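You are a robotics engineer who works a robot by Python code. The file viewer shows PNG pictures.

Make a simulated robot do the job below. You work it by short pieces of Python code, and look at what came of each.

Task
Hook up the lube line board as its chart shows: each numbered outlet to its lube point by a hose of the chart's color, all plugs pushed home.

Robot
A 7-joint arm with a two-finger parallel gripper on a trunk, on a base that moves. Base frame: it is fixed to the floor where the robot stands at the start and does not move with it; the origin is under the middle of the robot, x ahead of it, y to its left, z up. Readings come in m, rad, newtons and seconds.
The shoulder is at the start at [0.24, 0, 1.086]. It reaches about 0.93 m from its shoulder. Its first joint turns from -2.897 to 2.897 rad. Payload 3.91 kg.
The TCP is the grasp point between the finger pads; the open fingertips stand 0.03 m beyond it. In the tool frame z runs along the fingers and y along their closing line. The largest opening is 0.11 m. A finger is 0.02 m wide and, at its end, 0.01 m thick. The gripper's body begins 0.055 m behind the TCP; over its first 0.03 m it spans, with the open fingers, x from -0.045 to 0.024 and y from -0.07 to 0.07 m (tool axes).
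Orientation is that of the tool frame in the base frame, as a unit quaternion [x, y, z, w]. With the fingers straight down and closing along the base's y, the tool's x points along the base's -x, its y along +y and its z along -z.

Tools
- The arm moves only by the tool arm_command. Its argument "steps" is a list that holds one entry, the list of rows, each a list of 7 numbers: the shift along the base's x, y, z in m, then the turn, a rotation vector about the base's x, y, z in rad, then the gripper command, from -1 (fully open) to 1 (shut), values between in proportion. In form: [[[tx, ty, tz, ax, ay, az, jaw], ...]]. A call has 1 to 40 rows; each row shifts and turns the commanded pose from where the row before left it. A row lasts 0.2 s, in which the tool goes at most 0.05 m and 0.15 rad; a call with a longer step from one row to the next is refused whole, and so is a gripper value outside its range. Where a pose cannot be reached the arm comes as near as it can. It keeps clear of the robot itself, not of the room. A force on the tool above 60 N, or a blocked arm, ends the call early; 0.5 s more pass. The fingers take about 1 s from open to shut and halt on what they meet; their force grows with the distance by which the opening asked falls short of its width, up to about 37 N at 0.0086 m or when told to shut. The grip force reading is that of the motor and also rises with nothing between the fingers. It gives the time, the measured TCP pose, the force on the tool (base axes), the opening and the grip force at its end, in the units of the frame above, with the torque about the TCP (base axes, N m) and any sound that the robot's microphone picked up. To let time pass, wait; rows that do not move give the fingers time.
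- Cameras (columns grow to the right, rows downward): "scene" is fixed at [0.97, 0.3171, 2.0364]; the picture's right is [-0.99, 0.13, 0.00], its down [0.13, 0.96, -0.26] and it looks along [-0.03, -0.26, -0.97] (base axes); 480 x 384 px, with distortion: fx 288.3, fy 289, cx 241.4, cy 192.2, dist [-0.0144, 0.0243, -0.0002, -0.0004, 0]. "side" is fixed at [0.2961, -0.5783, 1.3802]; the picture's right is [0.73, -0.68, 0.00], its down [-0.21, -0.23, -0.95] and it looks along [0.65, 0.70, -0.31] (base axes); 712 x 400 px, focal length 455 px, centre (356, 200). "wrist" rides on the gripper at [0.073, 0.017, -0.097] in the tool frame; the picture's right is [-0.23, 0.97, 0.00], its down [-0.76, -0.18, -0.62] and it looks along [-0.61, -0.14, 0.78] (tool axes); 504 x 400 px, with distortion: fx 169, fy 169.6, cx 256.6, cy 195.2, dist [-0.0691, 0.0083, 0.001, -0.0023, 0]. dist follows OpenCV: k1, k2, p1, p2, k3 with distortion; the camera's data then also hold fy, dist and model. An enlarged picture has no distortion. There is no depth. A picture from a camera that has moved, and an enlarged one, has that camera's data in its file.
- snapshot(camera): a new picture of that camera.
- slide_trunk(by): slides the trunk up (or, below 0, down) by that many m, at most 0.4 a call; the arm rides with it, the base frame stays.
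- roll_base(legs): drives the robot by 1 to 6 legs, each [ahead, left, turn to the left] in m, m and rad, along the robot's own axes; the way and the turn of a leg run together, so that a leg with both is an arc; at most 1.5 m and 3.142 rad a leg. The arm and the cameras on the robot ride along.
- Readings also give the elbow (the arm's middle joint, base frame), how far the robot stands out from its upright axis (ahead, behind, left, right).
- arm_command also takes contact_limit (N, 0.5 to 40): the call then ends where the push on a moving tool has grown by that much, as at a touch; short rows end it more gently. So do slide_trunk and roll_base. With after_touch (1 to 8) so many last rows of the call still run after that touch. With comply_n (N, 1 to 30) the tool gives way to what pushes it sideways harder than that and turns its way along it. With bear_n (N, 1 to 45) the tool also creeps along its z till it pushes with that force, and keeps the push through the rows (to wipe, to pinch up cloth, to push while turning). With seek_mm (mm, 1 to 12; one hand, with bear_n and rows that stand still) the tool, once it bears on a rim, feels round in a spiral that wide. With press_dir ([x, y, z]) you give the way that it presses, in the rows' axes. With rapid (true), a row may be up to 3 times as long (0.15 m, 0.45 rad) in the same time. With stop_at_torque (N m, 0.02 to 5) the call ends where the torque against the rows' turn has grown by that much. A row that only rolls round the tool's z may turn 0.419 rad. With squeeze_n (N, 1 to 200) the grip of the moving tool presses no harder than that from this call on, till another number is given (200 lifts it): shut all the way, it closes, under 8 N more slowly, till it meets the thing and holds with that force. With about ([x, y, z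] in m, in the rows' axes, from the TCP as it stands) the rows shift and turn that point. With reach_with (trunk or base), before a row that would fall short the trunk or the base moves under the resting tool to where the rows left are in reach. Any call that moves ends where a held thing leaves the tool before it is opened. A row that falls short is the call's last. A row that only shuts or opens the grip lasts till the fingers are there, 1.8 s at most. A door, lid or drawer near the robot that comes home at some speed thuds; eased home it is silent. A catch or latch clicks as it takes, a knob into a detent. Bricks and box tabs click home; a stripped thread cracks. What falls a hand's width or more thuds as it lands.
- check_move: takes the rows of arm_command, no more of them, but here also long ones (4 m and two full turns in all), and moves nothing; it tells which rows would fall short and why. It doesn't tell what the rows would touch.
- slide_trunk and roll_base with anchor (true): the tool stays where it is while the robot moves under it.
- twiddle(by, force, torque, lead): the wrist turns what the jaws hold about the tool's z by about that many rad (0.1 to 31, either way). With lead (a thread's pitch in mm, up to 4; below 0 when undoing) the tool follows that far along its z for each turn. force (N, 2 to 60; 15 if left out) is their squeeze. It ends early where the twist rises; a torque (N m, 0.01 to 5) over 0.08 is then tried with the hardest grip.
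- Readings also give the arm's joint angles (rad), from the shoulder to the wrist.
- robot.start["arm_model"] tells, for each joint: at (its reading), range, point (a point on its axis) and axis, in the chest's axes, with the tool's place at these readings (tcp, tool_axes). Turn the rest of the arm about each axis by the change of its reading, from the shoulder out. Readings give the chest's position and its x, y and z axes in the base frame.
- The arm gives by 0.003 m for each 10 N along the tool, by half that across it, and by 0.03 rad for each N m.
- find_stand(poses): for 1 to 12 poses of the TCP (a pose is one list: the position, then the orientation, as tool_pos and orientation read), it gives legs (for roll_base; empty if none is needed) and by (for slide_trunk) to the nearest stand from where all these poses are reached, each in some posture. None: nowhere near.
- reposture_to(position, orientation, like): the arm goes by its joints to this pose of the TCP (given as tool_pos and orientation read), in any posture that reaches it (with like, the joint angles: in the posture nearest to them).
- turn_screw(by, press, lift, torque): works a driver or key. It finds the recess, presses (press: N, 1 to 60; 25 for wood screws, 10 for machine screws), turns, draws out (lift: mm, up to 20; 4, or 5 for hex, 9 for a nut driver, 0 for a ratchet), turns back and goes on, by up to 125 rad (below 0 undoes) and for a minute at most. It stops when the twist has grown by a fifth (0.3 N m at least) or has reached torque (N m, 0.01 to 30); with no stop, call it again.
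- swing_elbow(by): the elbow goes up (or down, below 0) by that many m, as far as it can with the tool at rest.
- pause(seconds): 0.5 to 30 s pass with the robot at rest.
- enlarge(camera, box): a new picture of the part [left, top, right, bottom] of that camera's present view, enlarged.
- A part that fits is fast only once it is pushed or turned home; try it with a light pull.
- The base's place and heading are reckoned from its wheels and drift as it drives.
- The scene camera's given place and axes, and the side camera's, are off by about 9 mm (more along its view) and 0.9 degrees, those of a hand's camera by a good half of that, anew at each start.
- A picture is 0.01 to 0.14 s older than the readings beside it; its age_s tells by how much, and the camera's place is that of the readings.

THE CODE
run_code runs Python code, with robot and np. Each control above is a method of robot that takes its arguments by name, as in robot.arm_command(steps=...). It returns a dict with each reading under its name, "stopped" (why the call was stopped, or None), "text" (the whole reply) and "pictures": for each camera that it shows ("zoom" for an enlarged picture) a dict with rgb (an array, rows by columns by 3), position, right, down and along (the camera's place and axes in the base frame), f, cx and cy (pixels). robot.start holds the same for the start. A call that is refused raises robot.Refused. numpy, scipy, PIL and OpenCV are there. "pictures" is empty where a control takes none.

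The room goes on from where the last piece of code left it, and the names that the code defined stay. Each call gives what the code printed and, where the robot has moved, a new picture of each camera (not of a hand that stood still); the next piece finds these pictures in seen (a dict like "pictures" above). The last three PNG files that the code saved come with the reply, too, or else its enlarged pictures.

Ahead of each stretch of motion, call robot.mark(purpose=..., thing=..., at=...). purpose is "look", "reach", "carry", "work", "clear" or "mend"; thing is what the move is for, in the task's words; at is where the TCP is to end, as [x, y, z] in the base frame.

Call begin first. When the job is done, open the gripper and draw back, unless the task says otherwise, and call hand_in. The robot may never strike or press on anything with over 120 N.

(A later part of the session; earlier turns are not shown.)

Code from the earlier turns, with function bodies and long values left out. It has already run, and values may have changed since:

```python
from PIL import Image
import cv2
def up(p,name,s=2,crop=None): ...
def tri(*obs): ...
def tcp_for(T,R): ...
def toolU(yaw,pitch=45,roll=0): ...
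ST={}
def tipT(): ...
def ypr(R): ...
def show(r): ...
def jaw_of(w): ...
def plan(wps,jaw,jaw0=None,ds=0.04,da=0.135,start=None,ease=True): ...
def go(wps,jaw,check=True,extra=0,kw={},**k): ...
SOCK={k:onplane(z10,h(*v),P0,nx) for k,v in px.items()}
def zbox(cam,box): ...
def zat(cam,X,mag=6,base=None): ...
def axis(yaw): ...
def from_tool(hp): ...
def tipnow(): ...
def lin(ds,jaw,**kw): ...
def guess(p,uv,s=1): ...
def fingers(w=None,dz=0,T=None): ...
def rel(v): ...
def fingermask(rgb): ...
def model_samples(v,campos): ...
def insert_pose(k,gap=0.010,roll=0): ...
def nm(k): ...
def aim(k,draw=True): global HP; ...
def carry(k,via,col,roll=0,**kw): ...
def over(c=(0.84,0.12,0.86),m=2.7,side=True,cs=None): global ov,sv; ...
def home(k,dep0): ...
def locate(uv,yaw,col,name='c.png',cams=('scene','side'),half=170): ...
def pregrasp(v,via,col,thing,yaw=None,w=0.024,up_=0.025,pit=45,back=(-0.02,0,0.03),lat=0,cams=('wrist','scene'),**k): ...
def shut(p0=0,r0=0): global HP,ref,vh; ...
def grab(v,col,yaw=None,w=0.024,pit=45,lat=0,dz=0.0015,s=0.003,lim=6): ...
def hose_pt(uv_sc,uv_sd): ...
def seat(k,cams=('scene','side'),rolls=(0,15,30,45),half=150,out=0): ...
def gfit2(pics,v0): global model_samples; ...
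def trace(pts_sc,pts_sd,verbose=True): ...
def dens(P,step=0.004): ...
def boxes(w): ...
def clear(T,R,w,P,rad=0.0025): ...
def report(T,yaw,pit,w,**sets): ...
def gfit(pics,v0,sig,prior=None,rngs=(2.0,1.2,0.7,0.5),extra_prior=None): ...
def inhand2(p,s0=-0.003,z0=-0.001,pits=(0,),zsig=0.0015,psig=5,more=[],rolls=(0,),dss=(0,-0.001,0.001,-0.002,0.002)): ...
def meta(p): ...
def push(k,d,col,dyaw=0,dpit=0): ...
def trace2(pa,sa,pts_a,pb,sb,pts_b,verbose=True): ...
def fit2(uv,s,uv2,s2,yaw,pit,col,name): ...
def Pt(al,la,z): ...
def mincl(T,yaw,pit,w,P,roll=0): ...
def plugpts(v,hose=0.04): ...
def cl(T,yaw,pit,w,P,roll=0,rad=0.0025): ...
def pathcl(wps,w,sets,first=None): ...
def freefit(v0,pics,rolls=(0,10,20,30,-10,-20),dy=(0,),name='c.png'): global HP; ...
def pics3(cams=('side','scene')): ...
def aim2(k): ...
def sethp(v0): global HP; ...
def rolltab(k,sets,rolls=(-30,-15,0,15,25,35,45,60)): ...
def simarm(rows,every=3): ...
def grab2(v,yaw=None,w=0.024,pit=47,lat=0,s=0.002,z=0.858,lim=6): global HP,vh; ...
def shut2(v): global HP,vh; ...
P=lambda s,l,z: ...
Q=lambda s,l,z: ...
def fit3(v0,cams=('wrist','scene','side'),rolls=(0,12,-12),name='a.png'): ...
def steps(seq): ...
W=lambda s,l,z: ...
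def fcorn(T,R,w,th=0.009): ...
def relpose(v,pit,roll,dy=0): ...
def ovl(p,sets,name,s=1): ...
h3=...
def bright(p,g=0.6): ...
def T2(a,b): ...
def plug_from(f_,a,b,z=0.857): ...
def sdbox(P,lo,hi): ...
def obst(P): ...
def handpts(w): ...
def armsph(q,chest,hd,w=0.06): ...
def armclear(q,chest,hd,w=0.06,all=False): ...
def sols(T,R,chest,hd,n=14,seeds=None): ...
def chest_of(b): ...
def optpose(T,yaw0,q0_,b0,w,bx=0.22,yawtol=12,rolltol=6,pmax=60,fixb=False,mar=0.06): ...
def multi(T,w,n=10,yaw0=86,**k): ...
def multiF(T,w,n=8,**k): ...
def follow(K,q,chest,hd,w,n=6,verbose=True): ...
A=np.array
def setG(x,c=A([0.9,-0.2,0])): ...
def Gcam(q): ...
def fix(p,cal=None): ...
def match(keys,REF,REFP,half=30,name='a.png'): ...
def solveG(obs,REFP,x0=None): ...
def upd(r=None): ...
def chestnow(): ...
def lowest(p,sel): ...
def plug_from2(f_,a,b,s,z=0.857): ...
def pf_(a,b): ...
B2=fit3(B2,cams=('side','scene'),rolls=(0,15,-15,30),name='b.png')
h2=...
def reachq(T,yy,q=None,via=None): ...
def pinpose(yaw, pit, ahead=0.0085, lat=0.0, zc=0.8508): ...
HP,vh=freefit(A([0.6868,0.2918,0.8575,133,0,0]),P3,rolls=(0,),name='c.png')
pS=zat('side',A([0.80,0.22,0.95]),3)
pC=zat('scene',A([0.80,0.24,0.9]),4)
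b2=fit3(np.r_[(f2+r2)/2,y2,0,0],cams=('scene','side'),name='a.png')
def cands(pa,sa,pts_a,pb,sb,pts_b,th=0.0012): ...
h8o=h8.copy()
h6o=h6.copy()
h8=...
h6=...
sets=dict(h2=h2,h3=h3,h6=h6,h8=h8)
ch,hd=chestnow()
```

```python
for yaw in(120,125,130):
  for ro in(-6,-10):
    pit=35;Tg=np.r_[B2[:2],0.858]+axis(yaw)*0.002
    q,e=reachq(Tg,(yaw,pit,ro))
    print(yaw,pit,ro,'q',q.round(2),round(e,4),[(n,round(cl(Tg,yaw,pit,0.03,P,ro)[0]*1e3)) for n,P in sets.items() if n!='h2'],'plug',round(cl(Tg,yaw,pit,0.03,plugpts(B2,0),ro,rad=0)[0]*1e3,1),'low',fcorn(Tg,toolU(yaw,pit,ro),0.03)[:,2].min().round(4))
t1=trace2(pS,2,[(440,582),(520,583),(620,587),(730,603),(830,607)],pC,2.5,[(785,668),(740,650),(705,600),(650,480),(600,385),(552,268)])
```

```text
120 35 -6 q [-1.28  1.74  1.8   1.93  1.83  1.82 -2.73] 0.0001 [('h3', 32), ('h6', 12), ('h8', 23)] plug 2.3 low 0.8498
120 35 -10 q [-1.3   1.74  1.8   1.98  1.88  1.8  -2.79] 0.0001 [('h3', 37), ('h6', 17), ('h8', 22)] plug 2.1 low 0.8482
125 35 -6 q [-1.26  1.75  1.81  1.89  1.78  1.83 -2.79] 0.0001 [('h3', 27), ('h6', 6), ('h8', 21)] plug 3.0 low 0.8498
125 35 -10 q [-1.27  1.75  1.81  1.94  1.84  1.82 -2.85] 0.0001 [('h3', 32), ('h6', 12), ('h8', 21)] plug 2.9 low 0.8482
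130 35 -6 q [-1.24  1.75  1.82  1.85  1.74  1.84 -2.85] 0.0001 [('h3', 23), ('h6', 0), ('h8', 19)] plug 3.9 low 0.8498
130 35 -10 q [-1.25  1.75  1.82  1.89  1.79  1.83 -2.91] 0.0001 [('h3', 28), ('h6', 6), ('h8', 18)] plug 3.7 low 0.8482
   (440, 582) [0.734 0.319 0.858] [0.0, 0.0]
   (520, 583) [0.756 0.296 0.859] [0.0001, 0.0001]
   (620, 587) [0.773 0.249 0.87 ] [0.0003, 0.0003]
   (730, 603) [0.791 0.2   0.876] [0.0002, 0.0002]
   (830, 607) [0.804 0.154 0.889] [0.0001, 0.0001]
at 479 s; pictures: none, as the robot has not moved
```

```python
YG,PG,RG=122,35,-7
Tg=np.r_[B2[:2],0.8585]+axis(YG)*0.002
Th=Tg+A([-0.003,0.003,0.024])
y0=ypr(ST['R'])
wps=[(A([0.87,0.175,1.15]),10,33,0),(A([0.755,0.225,1.10]),58,34,-3),(A([0.692,0.315,0.98]),110,35,RG),(Th+A([-0.008,0.003,0.03]),YG-1,PG,RG),(Th,YG,PG,RG)]
pathcl(wps,0.032,sets,first=A([-0.02,0,0.03]))
K=[(tipT(),*y0),(tipT()+A([-0.02,0,0.03]),*y0)]+wps
_=follow(K,ST['q'].copy(),ch,hd,0.03)
```

```text
h2 18.2 tipR [ 0.97   0.169  1.087 -0.316 32.05  -0.095]
h3 39.0 tipL [ 0.97   0.169  1.087 -0.316 32.05  -0.095]
h6 9.9 housing [  0.71    0.335   0.883 122.     35.     -7.   ]
h8 42.1 bulge [  0.71    0.335   0.883 122.     35.     -7.   ]
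[ 0.95   0.169  1.117 -0.316 32.05  -0.095] min 10 ('plugs', 'hand') q [-1.04  1.8   1.21  1.56  1.63  1.45 -0.54] elb [0.53 0.33 1.18] wr [0.82 0.17 1.32] 
[ 0.87   0.175  1.15  10.    33.     0.   ] min 37 ('plugs', 'hand') q [-1.21  1.86  1.11  1.8   1.6   1.54 -0.82] elb [0.47 0.35 1.21] wr [0.74 0.15 1.35] 
[ 0.755  0.225  1.1   58.    34.    -3.   ] min 76 ('plugs', 'hand') q [-1.4   1.96  1.17  2.12  1.63  1.76 -1.75] elb [0.41 0.36 1.24] wr [0.68 0.12 1.29] 
[  0.692   0.315   0.98  110.     35.     -7.   ] min 85 ('plugs', 'hand') q [-1.41  1.9   1.53  2.09  1.7   1.9  -2.56] elb [0.41 0.37 1.21] wr [0.72 0.18 1.17] 
[  0.702   0.338   0.913 121.     35.     -7.   ] min 53 ('plugs', 'wrist') q [-1.34  1.8   1.69  1.97  1.77  1.88 -2.71] elb [0.44 0.37 1.17] wr [0.75 0.21 1.1 ] 
[  0.71    0.335   0.883 122.     35.     -7.   ] min 30 ('plugs', 'wrist') q [-1.3   1.76  1.75  1.94  1.8   1.86 -2.74] elb [0.45 0.37 1.15] wr [0.76 0.21 1.07]
at 479 s; pictures: none, as the robot has not moved
```

```python
robot.mark(purpose='clear',thing='blue plug that is home in outlet 1',at=list(ST['p']+A([-0.02,0,0.03])))
r=upd(robot.arm_command(steps=[[[0,0,0,0,0,0,jaw_of(0.024)]]]));print(r['width'])
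y0=ypr(ST['R'])
rows=plan([(tipT()+A([-0.02,0,0.03]),*y0)]+wps,jaw_of(0.024))
for i,row in enumerate(rows):
    if i>=6: row[6]=jaw_of(0.033)
c=robot.check_move(steps=[rows]);print(len(rows),c['text'][:200])
if 'every row is in reach' in c['text']:
    robot.mark(purpose='reach',thing='other plug of the blue hose',at=list(tcp_for(Th,toolU(YG,PG,RG))))
    r=upd(robot.arm_command(steps=[rows]));show(r)
    b2=fit3(B2,cams=('wrist','side'),rolls=(-30,-15,0),name='a.png')
    v,im=seat('1');Image.fromarray(im).save('c.png')
```

```text
0.0245
20 every row is in reach
t 484.5 stop None | T [0.7072 0.3338 0.8821] ypr [121.8  35.3  -6.9] F [0.0, -0.5, -0.1] M [0.02, -0.01, 0.01] w 0.0333 gf 0.0
   q [-1.293, 1.826, 1.789, 1.946, 1.754, 1.801, -2.754] elbow [0.4531, 0.3675, 1.1692] chest [0.2292, 0.038, 1.0872] []
fit [  0.7137   0.3287   0.8587 149.738   -3.4784 -30.922 ] rel [ -7.8  -2.9 -23.4] 0.6 145
1 front-hole mm [-0.4 -0.8  0.3] ypr [-0.2  1.8 -1.4] med 0.41 168
at 484 s; pictures: scene, wrist, side, a.png, c.png
```

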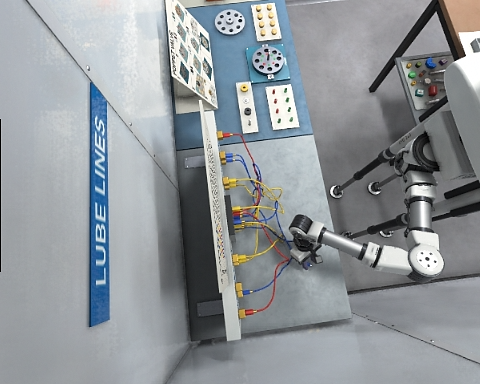

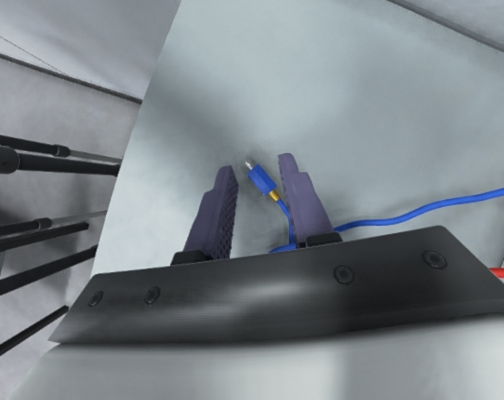

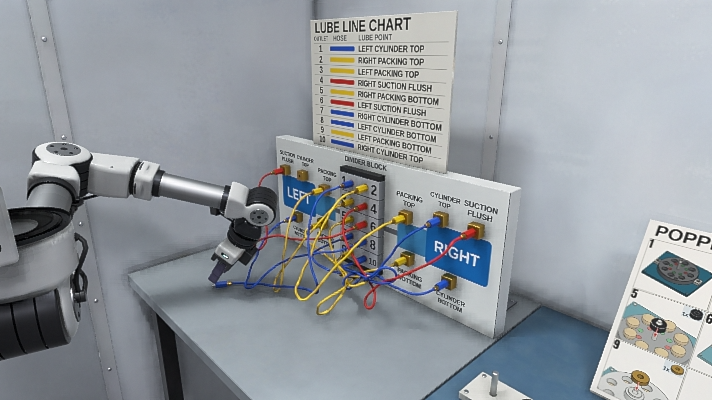

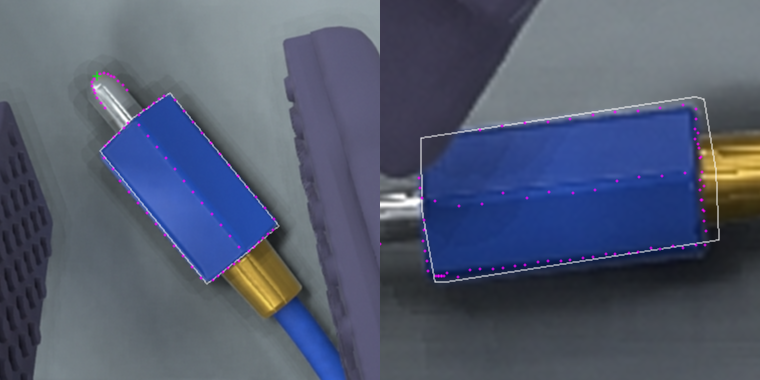

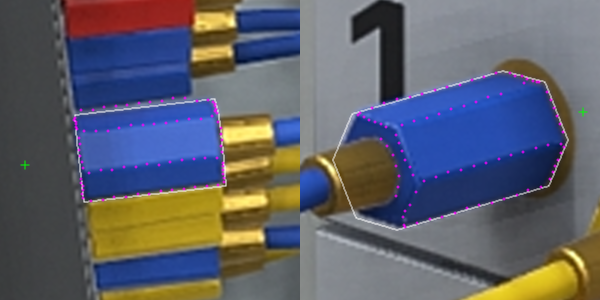

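```python
B2[:]=[0.7137,0.3291,0.858,149.5,0,-31]
Tg=np.r_[B2[:2],0.8588]+axis(YG)*0.002
robot.mark(purpose='reach',thing='other plug of the blue hose',at=list(tcp_for(Tg,toolU(YG,PG,RG))))
T0=tipT();mid=Tg+(T0-Tg)*[0.3,0.3,0.5]
r=go([(mid,YG,PG,RG),(Tg,YG,PG,RG)],jaw_of(0.033),ds=0.012,kw=dict(contact_limit=5))
print((tipT()-Tg)*1e3)
if r and not r['stopped'] and np.linalg.norm(tipT()-Tg)<0.0035:
    print(shut2(B2))
else:
    up(zbox('wrist',[216,130,316,210]),'c.png',1.5)
```

```text
t 485.8 stop None | T [0.7126 0.3314 0.8595] ypr [121.8  35.3  -6.9] F [0.8, 0.0, -0.2] M [0.01, 0.0, -0.02] w 0.0333 gf 0.1
   q [-1.265, 1.792, 1.827, 1.93, 1.785, 1.784, -2.775] elbow [0.4628, 0.3647, 1.1607] chest [0.2292, 0.0379, 1.0872] []
[-0.0769  0.5787  0.6904]
t 486.8 stop None | T [0.7122 0.3311 0.8597] ypr [122.   35.1  -7.2] F [0.2, 0.2, 0.4] M [0.04, 0.02, 0.02] w 0.0125 gf 37.0
   q [-1.265, 1.792, 1.826, 1.93, 1.785, 1.784, -2.78] elbow [0.4628, 0.3647, 1.1607] chest [0.2291, 0.0379, 1.0872] []
fit [  0.7127   0.3295   0.8569 120.216    3.7205  27.3054] rel [-1.7  0.5 -2.8] med 0.58 99
True
at 487 s; pictures: scene, wrist, side, c.png
```

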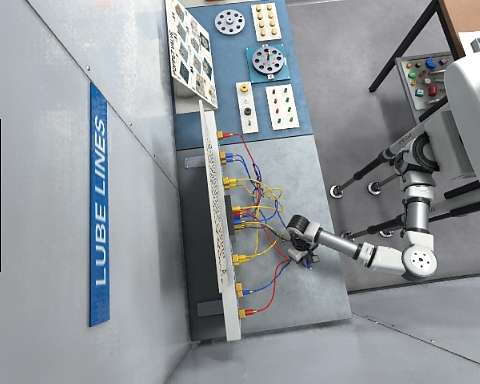

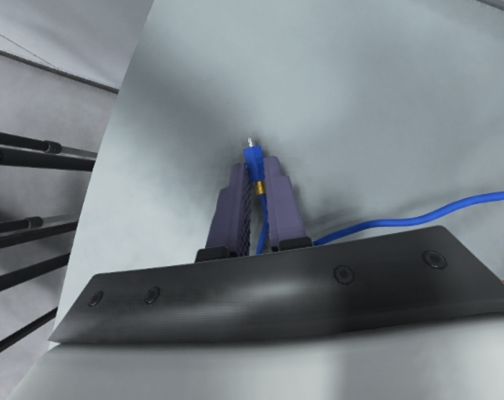

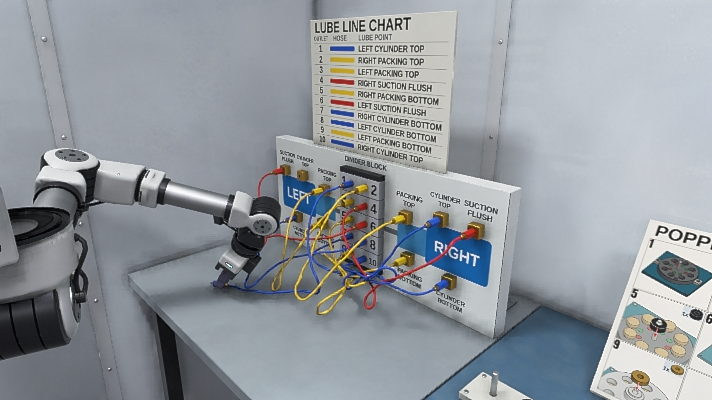

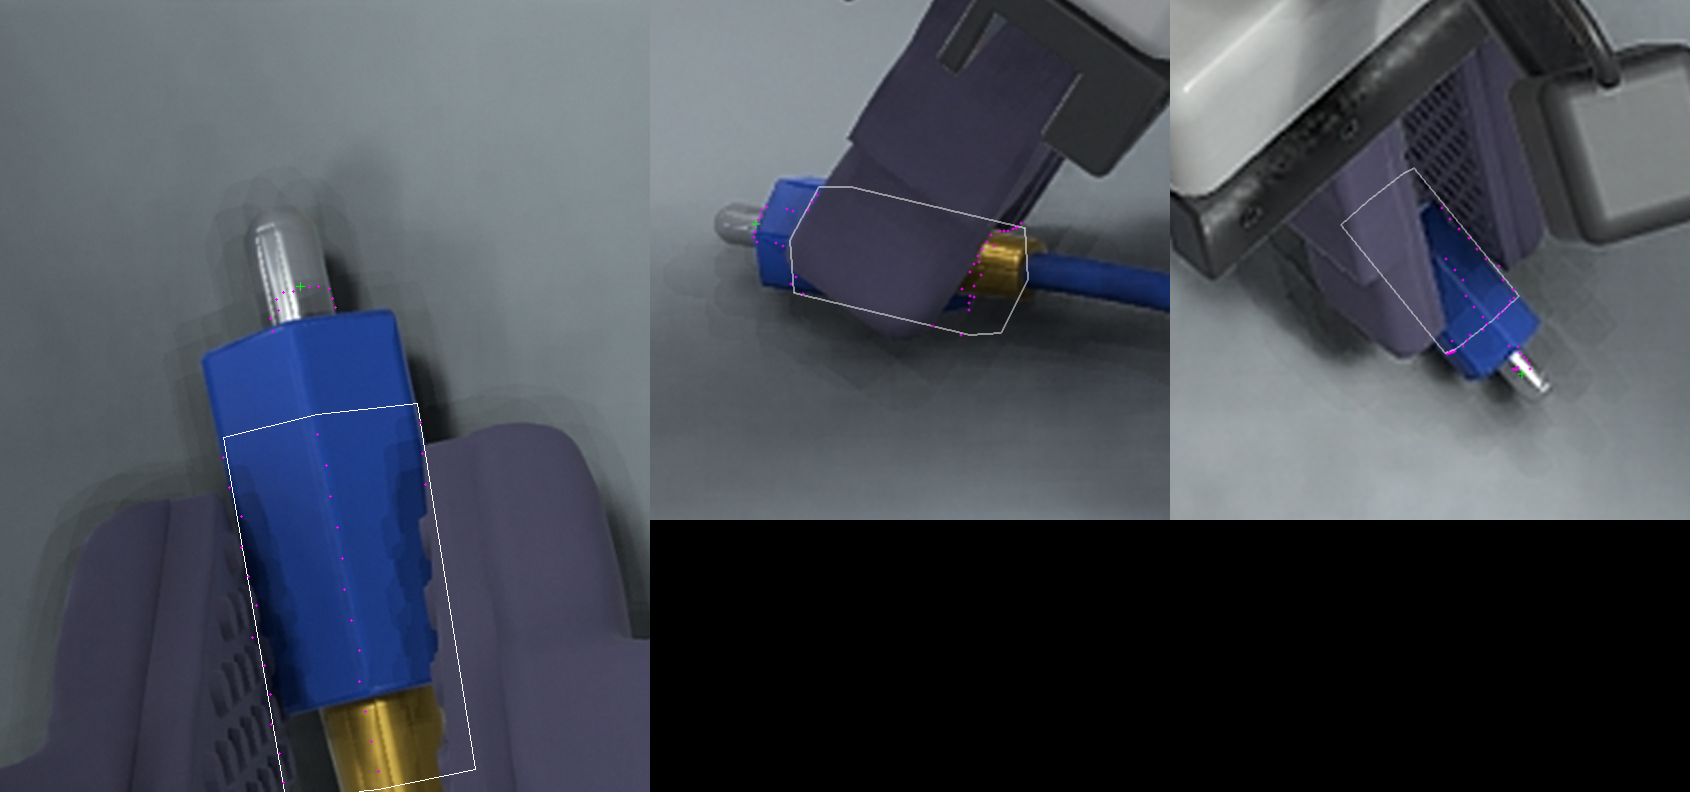

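```python
v0=vh.copy();v0[:3]+=axis(121)*0.0052;v0[2]=0.858;v0[3]=121.5;v0[4]=0;v0[5]=24
sethp(v0);P3=pics3()
for p0 in(3,-3): freefit(np.r_[v0[:4],p0,24],P3,rolls=(24,))
HP,vh=freefit(v0,P3,rolls=(24,))
ip=insert_pose('LCT');print(ip)
via=[(A([0.678,0.322,0.885]),120,35,-7),(A([0.668,0.305,0.95]),108,35,-6),(A([0.70,0.305,1.04]),72,34,-3),(A([0.79,0.345,1.098]),24,34,0),(A([0.875,0.369,1.098]),3,ip[2],0),(ip[0]+A([-0.022,0,0.010]),ip[1],ip[2],0)]
pathcl(via+[ip],0.0125,sets)
_=follow([(tipT(),*ypr(ST['R']))]+via+[ip],ST['q'].copy(),ch,hd,0.0125)
```

```text
fit [  0.71     0.3345   0.8587 122.1789  -2.4107  24.8255] rel [ 4.   0.1 -0.9] med 0.62 152
fit [  0.71     0.3345   0.8586 122.1597  -2.3637  24.8078] rel [ 4.   0.1 -1. ] med 0.61 153
fit [  0.71     0.3345   0.8586 122.2113  -2.3796  24.7616] rel [ 4.   0.1 -1. ] med 0.6 154
(array([0.9409, 0.3708, 1.0659]), np.float64(-0.03317545040519554), np.float64(37.475562366521395), 0)
h2 71.6 wrist [  0.712   0.331   0.86  121.979  35.143  -7.2  ]
h3 32.2 wrist [  0.712   0.331   0.86  121.979  35.143  -7.2  ]
h6 11.7 housing [  0.712   0.331   0.86  121.979  35.143  -7.2  ]
h8 22.9 bulge [  0.712   0.331   0.86  121.979  35.143  -7.2  ]
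[  0.678   0.322   0.885 120.     35.     -7.   ] min 33 ('plugs', 'wrist') q [-1.36  1.84  1.78  2.08  1.75  1.8  -2.79] elb [0.43 0.37 1.18] wr [0.73 0.19 1.08] 
[  0.668   0.305   0.95  108.     35.     -6.   ] min 70 ('plugs', 'wrist') q [-1.45  1.94  1.61  2.2   1.69  1.8  -2.61] elb [0.4  0.37 1.22] wr [0.69 0.17 1.14] 
[ 0.7    0.305  1.04  72.    34.    -3.   ] min 114 ('plugs', 'hand') q [-1.62  1.98  1.32  2.23  1.68  1.65 -1.89] elb [0.34 0.37 1.24] wr [0.65 0.18 1.23] 
[ 0.79   0.345  1.098 24.    34.     0.   ] min 63 ('plugs', 'hand') q [-1.62  1.82  1.2   1.92  1.61  1.39 -0.77] elb [0.34 0.38 1.19] wr [0.67 0.29 1.29] 
[ 0.875  0.369  1.098  3.    37.476  0.   ] min 29 ('plugs', 'hand') q [-1.45  1.72  1.21  1.6   1.55  1.28 -0.23] elb [0.39 0.39 1.16] wr [0.73 0.36 1.28] 
[ 0.919  0.371  1.076 -0.033 37.476  0.   ] min -10 ('plugs', 'hand') q [-1.34  1.69  1.26  1.46  1.56  1.25 -0.13] elb [0.43 0.38 1.14] wr [0.78 0.37 1.26] 
[ 0.941  0.371  1.066 -0.033 37.476  0.   ] min -20 ('plugs', 'hand') q [-1.29  1.68  1.28  1.39  1.58  1.23 -0.11] elb [0.45 0.37 1.14] wr [0.8  0.37 1.25]
at 487 s; pictures: c.png
```

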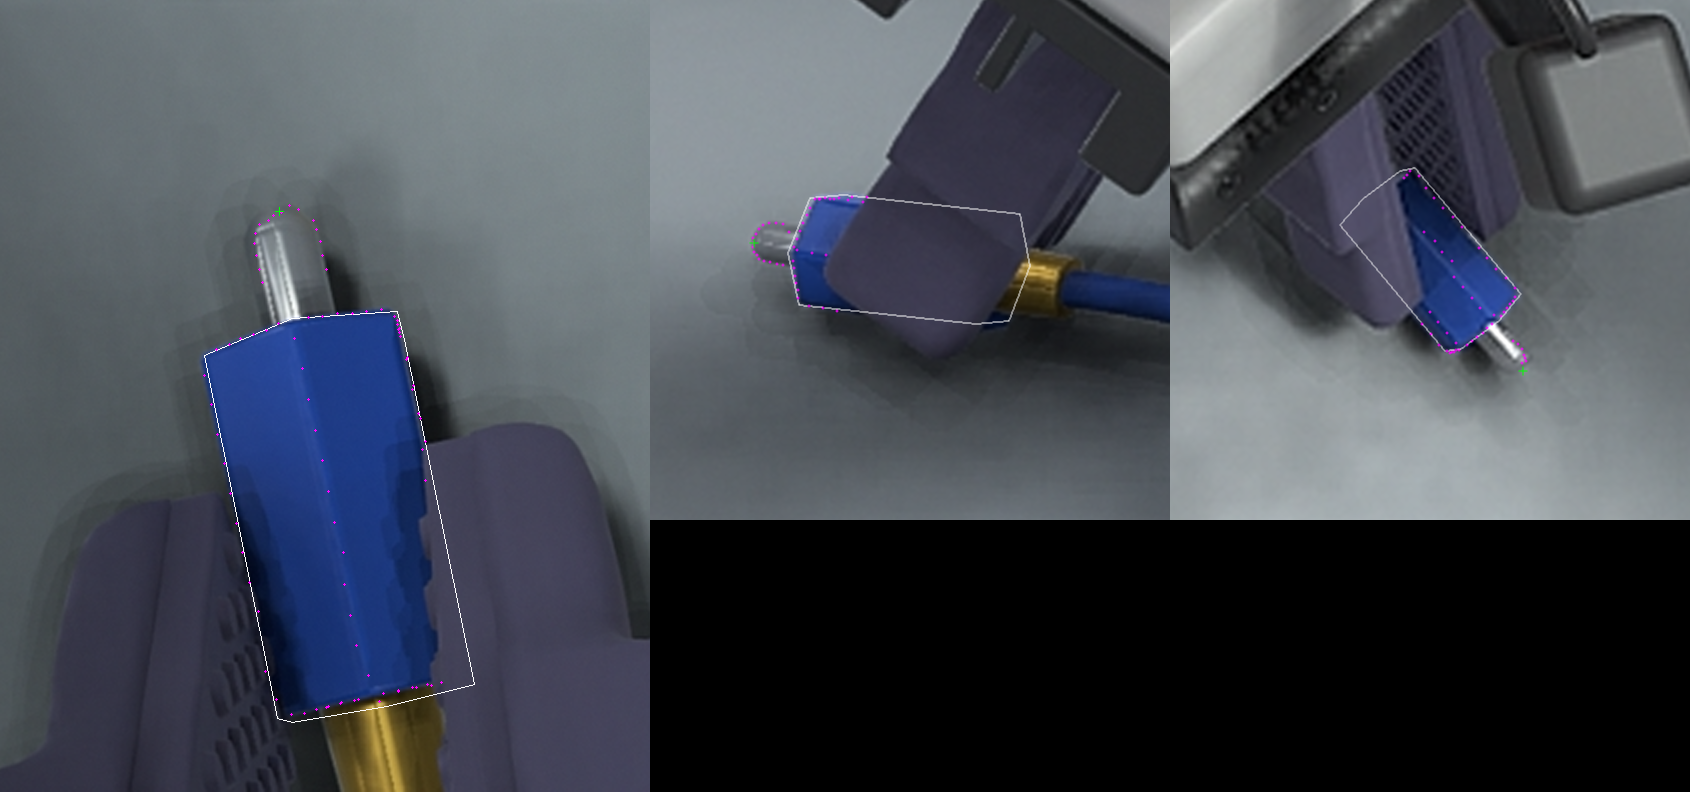

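```python
via=[(A([0.672,0.316,0.876]),122,35,-7),(A([0.655,0.298,0.935]),114,35,-6),(A([0.695,0.30,1.035]),76,35,-3)]
pathcl(via,0.0125,sets)
robot.mark(purpose='carry',thing='blue hose plug to LEFT CYLINDER TOP',at=list(tcp_for(ip[0],toolU(*ip[1:]))))
r=go(via,1.0,ds=0.03,da=0.11)
up(zat('side',A([0.80,0.24,0.98]),2.6),'b.png',2);up(zat('scene',A([0.82,0.27,0.92]),3.5),'c.png',2.2)
```

```text
h2 71.6 wrist [  0.712   0.331   0.86  121.979  35.143  -7.2  ]
h3 32.2 wrist [  0.712   0.331   0.86  121.979  35.143  -7.2  ]
h6 11.7 housing [  0.712   0.331   0.86  121.979  35.143  -7.2  ]
h8 22.9 bulge [  0.712   0.331   0.86  121.979  35.143  -7.2  ]
t 489.3 stop None | T [0.6989 0.2998 1.0349] ypr [76.  34.8 -2.8] F [-0.6, 0.6, 0.3] M [0.01, 0.0, 0.0] w 0.0125 gf 36.8
   q [-1.573, 1.946, 1.325, 2.229, 1.7, 1.735, -1.976] elbow [0.3548, 0.3698, 1.2293] chest [0.2288, 0.0372, 1.0878] []
at 489 s; pictures: scene, wrist, side, b.png, c.png
```

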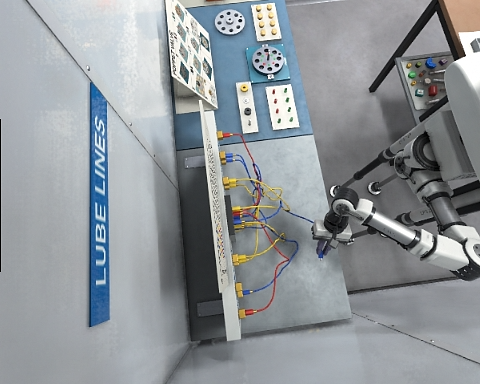

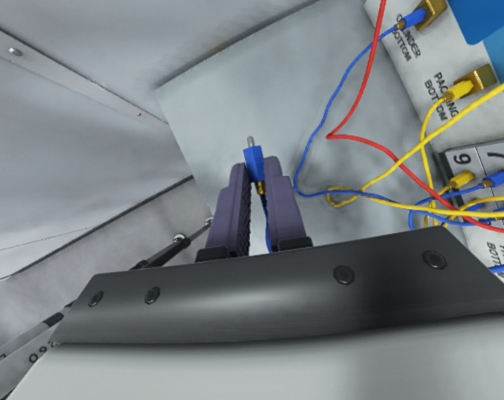

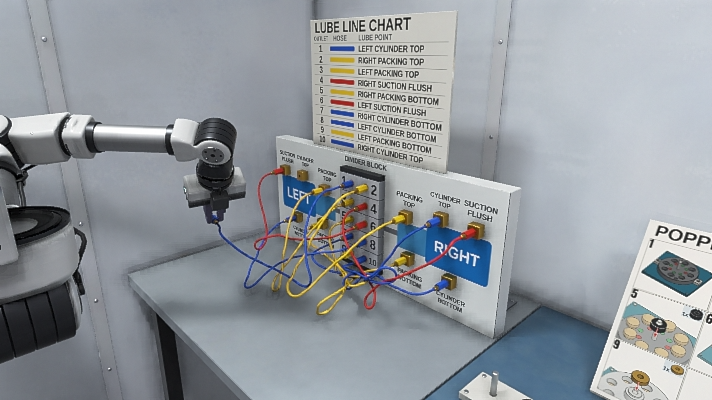

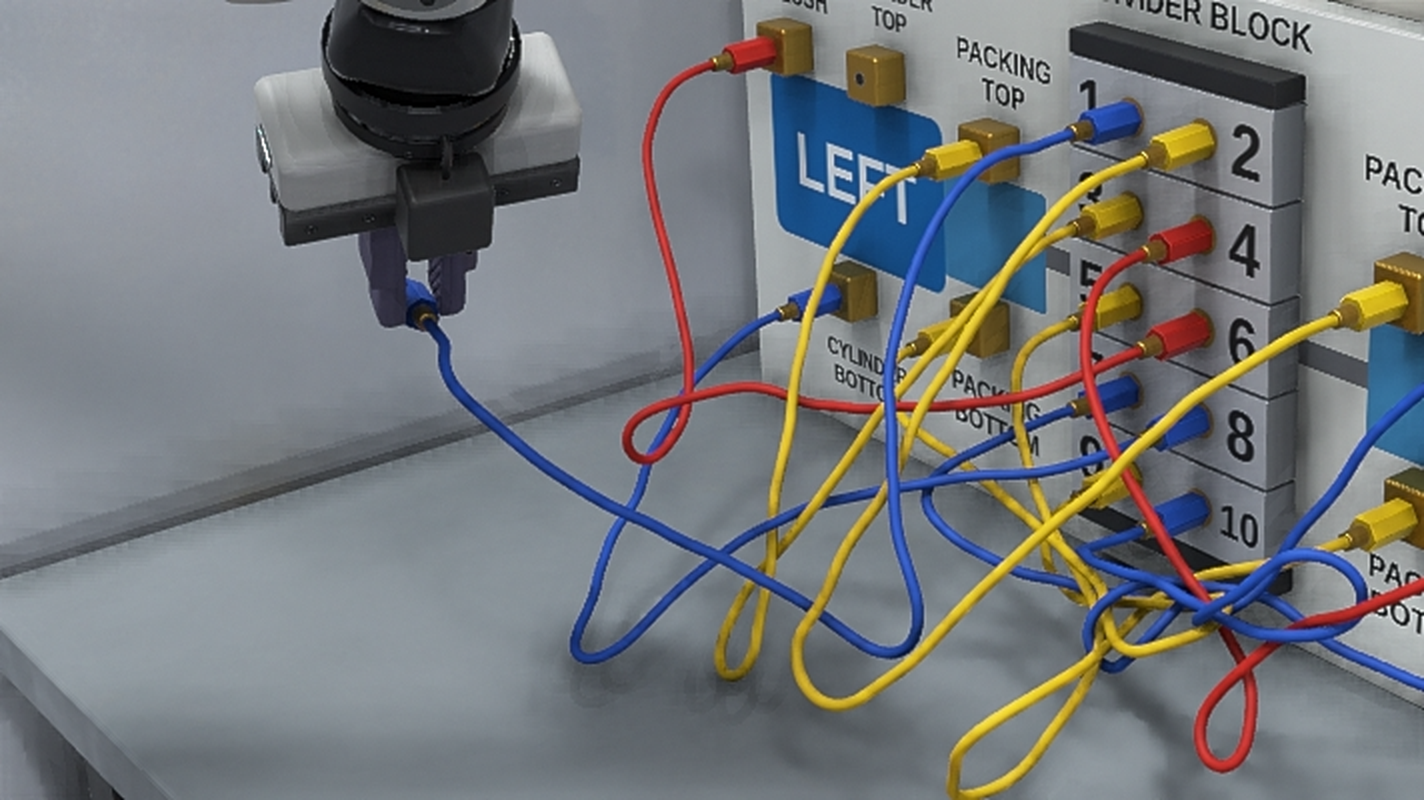

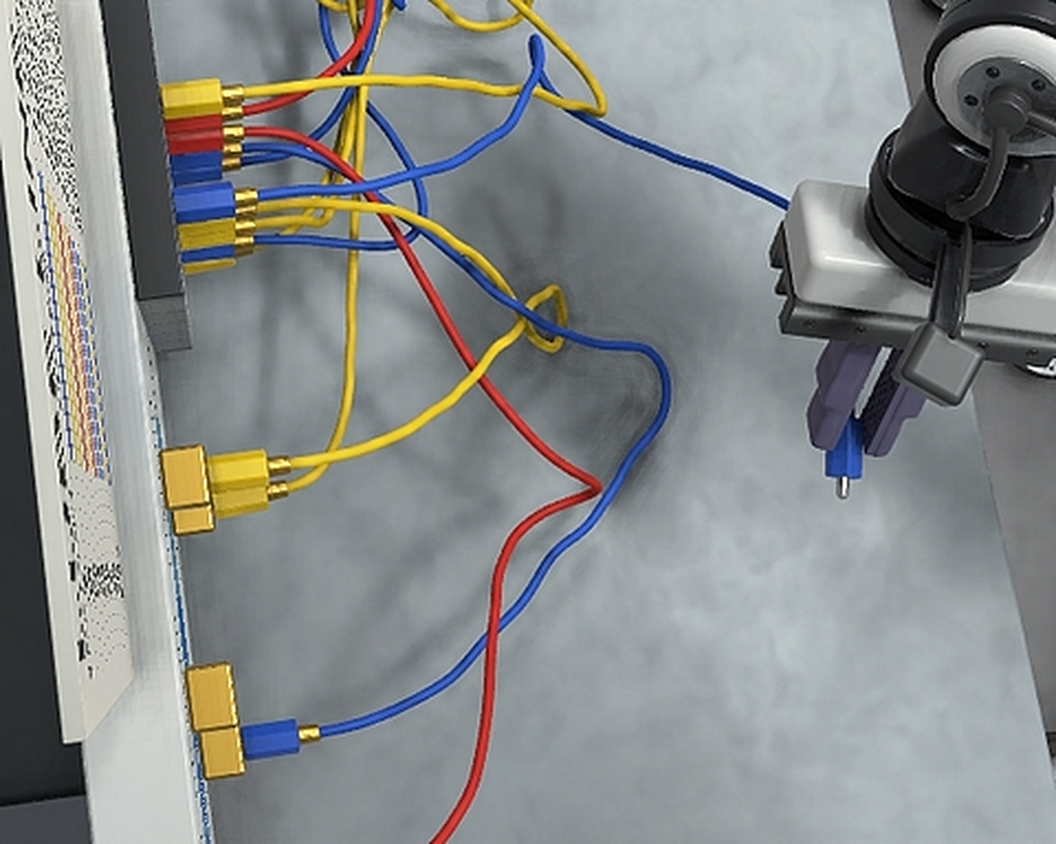

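```python
via=[(A([0.785,0.34,1.092]),28,35,0),(A([0.872,0.368,1.095]),3,ip[2],0),(ip[0]+A([-0.022,0,0.010]),ip[1],ip[2],0)]
pathcl(via+[ip],0.0125,sets)
d=carry('LCT',via,'blue')
```

```text
h2 175.1 housing [ 0.699  0.3    1.035 75.979 34.755 -2.786]
h3 72.9 tipR [ 0.941  0.371  1.066 -0.033 37.476  0.   ]
h6 39.9 tipL [ 0.909  0.371  1.081  0.149 37.476  0.   ]
h8 119.1 tipL [ 0.941  0.371  1.066 -0.033 37.476  0.   ]
t 492.9 stop None | T [0.939  0.3702 1.0642] ypr [ 0.1 37.6 -0.2] F [-0.4, -0.5, 0.2] M [0.01, 0.02, 0.08] w 0.0126 gf 36.8
   q [-1.292, 1.669, 1.258, 1.401, 1.592, 1.243, -0.113] elbow [0.4524, 0.3753, 1.1363] chest [0.2288, 0.0372, 1.0878] []
hole not found
hole-tip mm [11.9  0.7  1.6] by map [11.9  0.7  1.6] plug ypr [ 0.7  0.1 31.7]
at 493 s; pictures: scene, wrist, side, aim.png
```

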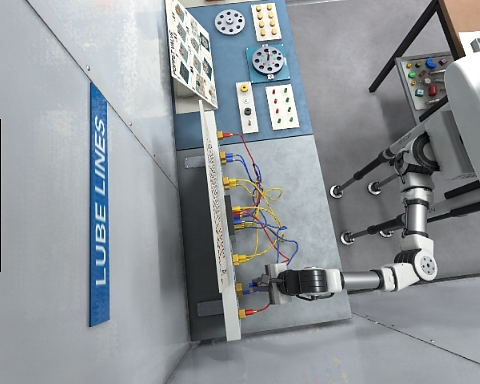

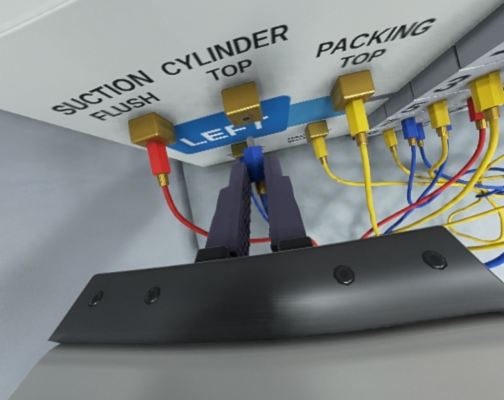

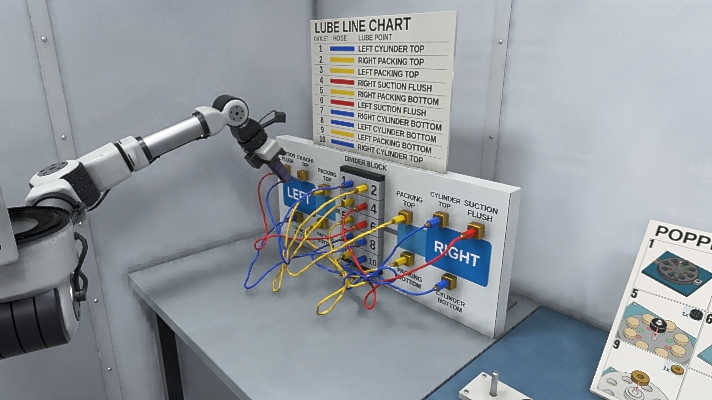

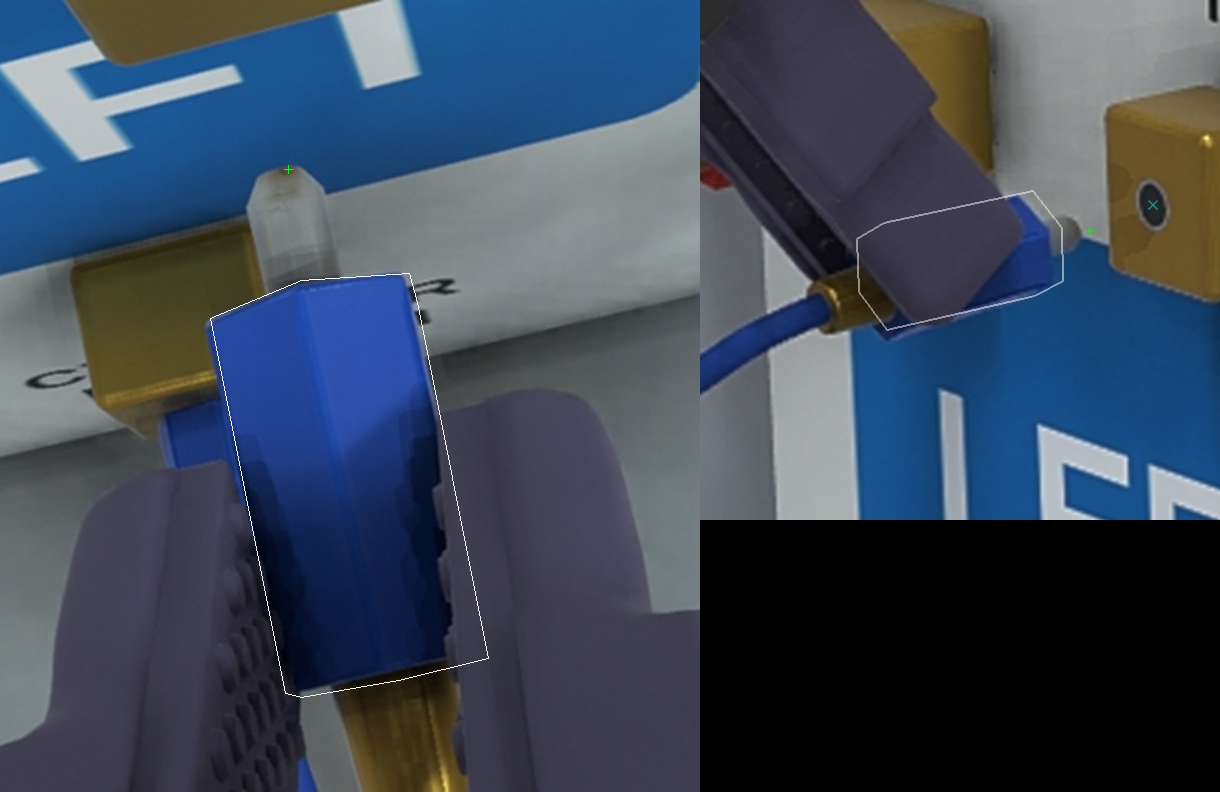

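```python
HP,vh=freefit(from_tool(HP),pics3(),rolls=(from_tool(HP)[5],))
d=aim2('LCT')
p=zat('wrist',SOCK['LCT']+A([-0.01,0,0]));ovl(p,[([SOCK['LCT']],(255,0,0)),([tipnow()],(0,255,0))],'a.png',2)
```

```text
fit [ 0.9431  0.3708  1.0627  1.8746  3.0206 34.0019] rel [ 4.1  0.7 -1.5] med 0.5 141
hole-tip: wrist [13.4 -0.6  1.8] map [11.9 -0.3  1.2]
at 493 s; pictures: c.png, a.png
```

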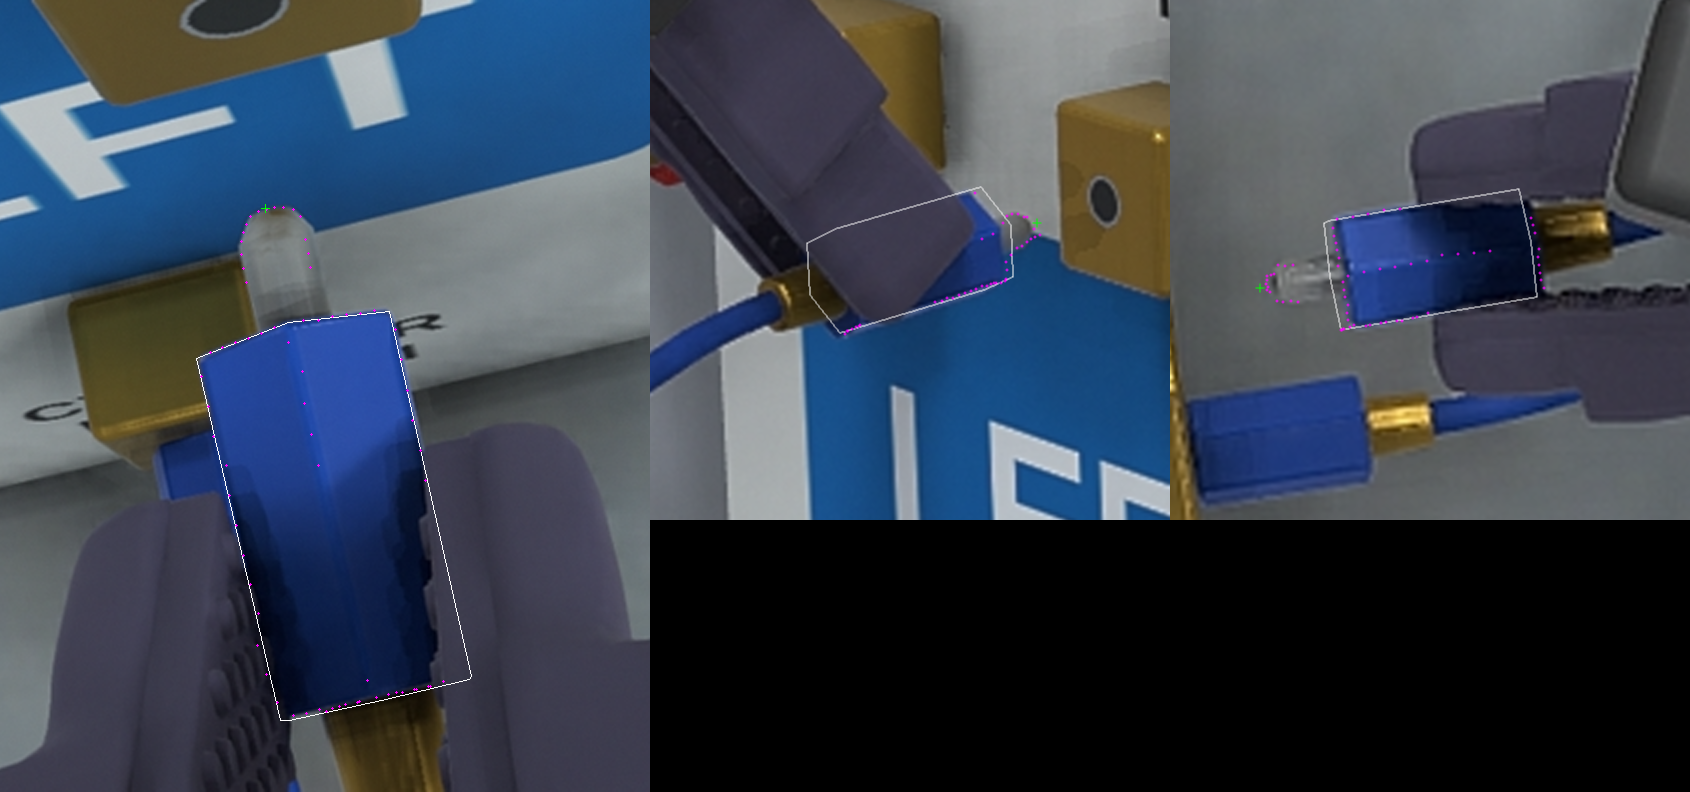

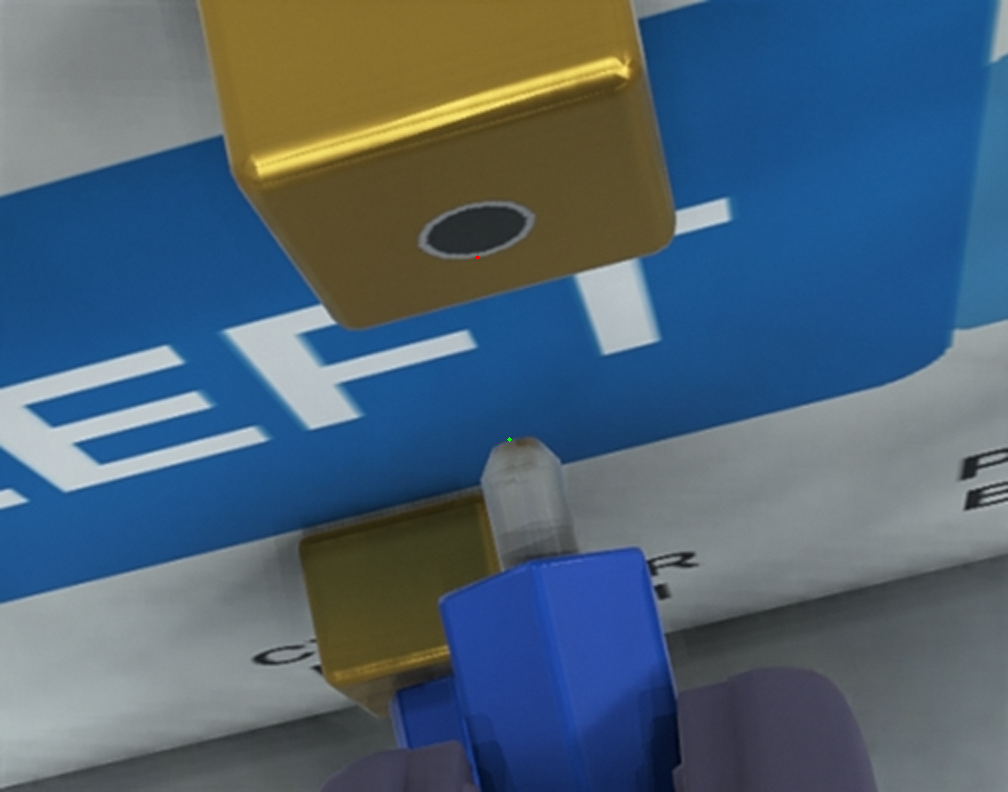

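```python
ok=push('LCT',A([0.0130,-0.0001,0.0011]),'blue',dpit=-1.5);print(ok)
```

```text
t 495.0 stop stopped in row 4: the force on the tool changed by as much as was asked; the commanded pose now lies on the row's line, as far along as the tool got | T [0.9555 0.3712 1.0657] ypr [ 0.2 35.5 -0.3] F [-2.6, -0.3, -1.0] M [0.02, 0.03, 0.05] w 0.0125 gf 36.7
   q [-1.216, 1.695, 1.271, 1.29, 1.574, 1.276, -0.079] elbow [0.4815, 0.3612, 1.1457] chest [0.2289, 0.0373, 1.0878] []
   depth 3.5
t 496.0 stop None | T [0.9606 0.3717 1.0666] ypr [-0.  34.6 -0.2] F [-19.4, -2.4, -3.7] M [-0.08, 0.63, -0.07] w 0.0125 gf 37.4
   q [-1.189, 1.702, 1.278, 1.248, 1.573, 1.286, -0.063] elbow [0.4887, 0.3601, 1.1467] chest [0.2285, 0.0373, 1.0893] [('heard', 'snap')]
   >> heard: snap
   depth 8.6 snap True
t 496.9 stop None | T [0.962  0.3719 1.067 ] ypr [ 0.3 36.1  0.2] F [5.2, 2.0, -1.2] M [0.02, -0.06, 0.07] w 0.0125 gf 36.6
   q [-1.211, 1.695, 1.274, 1.288, 1.587, 1.26, -0.082] elbow [0.4807, 0.3619, 1.1441] chest [0.2307, 0.038, 1.0887] []
   pull 5.2 depth 10.0
True
at 497 s; pictures: scene, wrist, side, in.png
```

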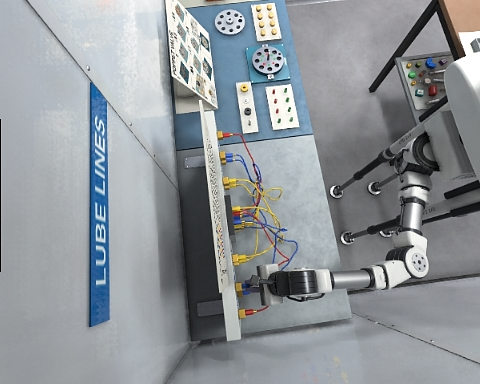

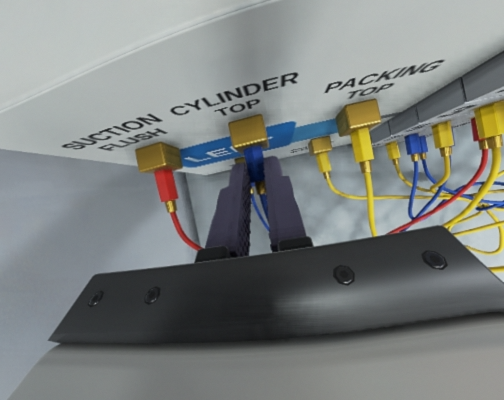

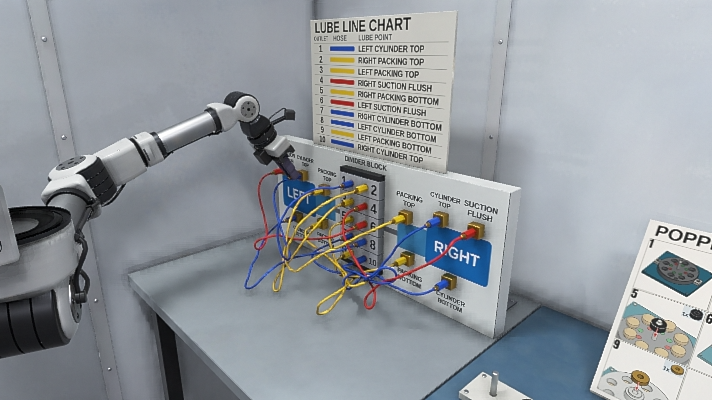

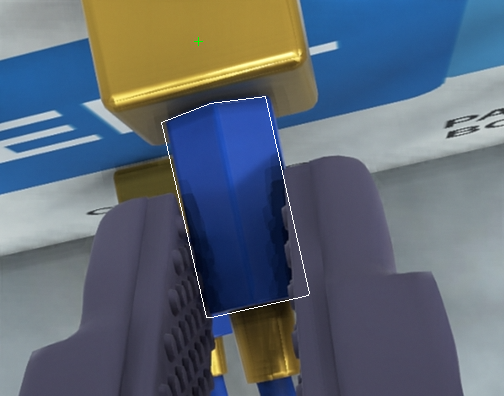

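```python
print(list(SOCK.keys()))
ims={}
for k in SOCK:
    try:
        v,im=seat(k);ims[k]=im
    except Exception as e: print(k,'err',e)
def sheet(keys,name):
    L=[]
    for k in keys:
        im=ims[k].copy();cv2.putText(im,k,(5,25),0,0.9,(255,255,255),2);L.append(im)
    while len(L)%3:L.append(np.zeros_like(L[0]))
    Image.fromarray(np.vstack([np.hstack(L[i:i+3]) for i in range(0,len(L),3)])).save(name)
ks=list(ims);sheet([k for k in ks if k.isdigit()],'a.png');sheet([k for k in ks if not k.isdigit()],'b.png')
```

```text
['1', '2', '3', '4', '5', '6', '7', '8', '9', '10', 'LS', 'LCT', 'LPT', 'LCB', 'LPB', 'RPT', 'RCT', 'RPB', 'RS', 'RCB']
1 front-hole mm [-0.4 -0.7  0.3] ypr [-0.   1.8 -1.6] med 0.43 168
2 front-hole mm [-0.8 -0.4 -0.1] ypr [ 0.6  3.1 59.3] med 0.34 162
3 front-hole mm [-0.6 -0.4  0.1] ypr [2.3 1.3 1.4] med 0.5 136
4 front-hole mm [-0.3  0.1  0. ] ypr [ 2.   1.4 29.2] med 0.41 164
5 front-hole mm [ 0.   0.6 -0.5] ypr [ 1.6  2.5 27.8] med 0.47 148
6 front-hole mm [-0.2 -2.9  2.1] ypr [-7.1  7.4  8.5] med 0.5 124
7 front-hole mm [0.1 0.3 0.5] ypr [-1.   7.5 24.3] med 0.44 160
8 front-hole mm [-0.4 -0.1  0.3] ypr [-0.6  2.  18. ] med 0.1 166
9 front-hole mm [ 0.  -2.   1.1] ypr [  0.6   2.9 -13.9] med 0.43 150
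10 front-hole mm [-0.2 -0.5  0.4] ypr [-1.5  1.3  0. ] med 0.37 146
LS front-hole mm [ 0.7 -0.4 -0.1] ypr [0.6 1.6 8.5] med 0.57 126
LCT front-hole mm [0.6 0.1 0. ] ypr [-1.2  2.1 35.7] med 0.53 86
LPT front-hole mm [ 0.4  0.2 -0.1] ypr [0.4 0.2 4.4] med 0.45 142
LCB front-hole mm [ 0.8  0.7 -0.9] ypr [-0.4  1.3 41.5] med 0.58 134
LPB front-hole mm [ 0.3 -0.2 -0.1] ypr [ 3.7  2.  -2.6] med 0.52 136
RPT front-hole mm [ 0.1  0.2 -0.1] ypr [0.  0.9 0.8] med 0.52 157
RCT front-hole mm [-0.3  0.4 -0.5] ypr [ 0.7  0.1 -8.1] med 0.44 146
RPB front-hole mm [-0.   0.2  0.2] ypr [-0.4  1.2  4.8] med 0.13 161
RS front-hole mm [-0.2  0.2 -0.2] ypr [-0.6  2.4 29.4] med 0.4 162
RCB front-hole mm [ 0.1  0.4 -0.2] ypr [-2.6  2.  11.9] med 0.34 164
at 497 s; pictures: a.png, b.png
```

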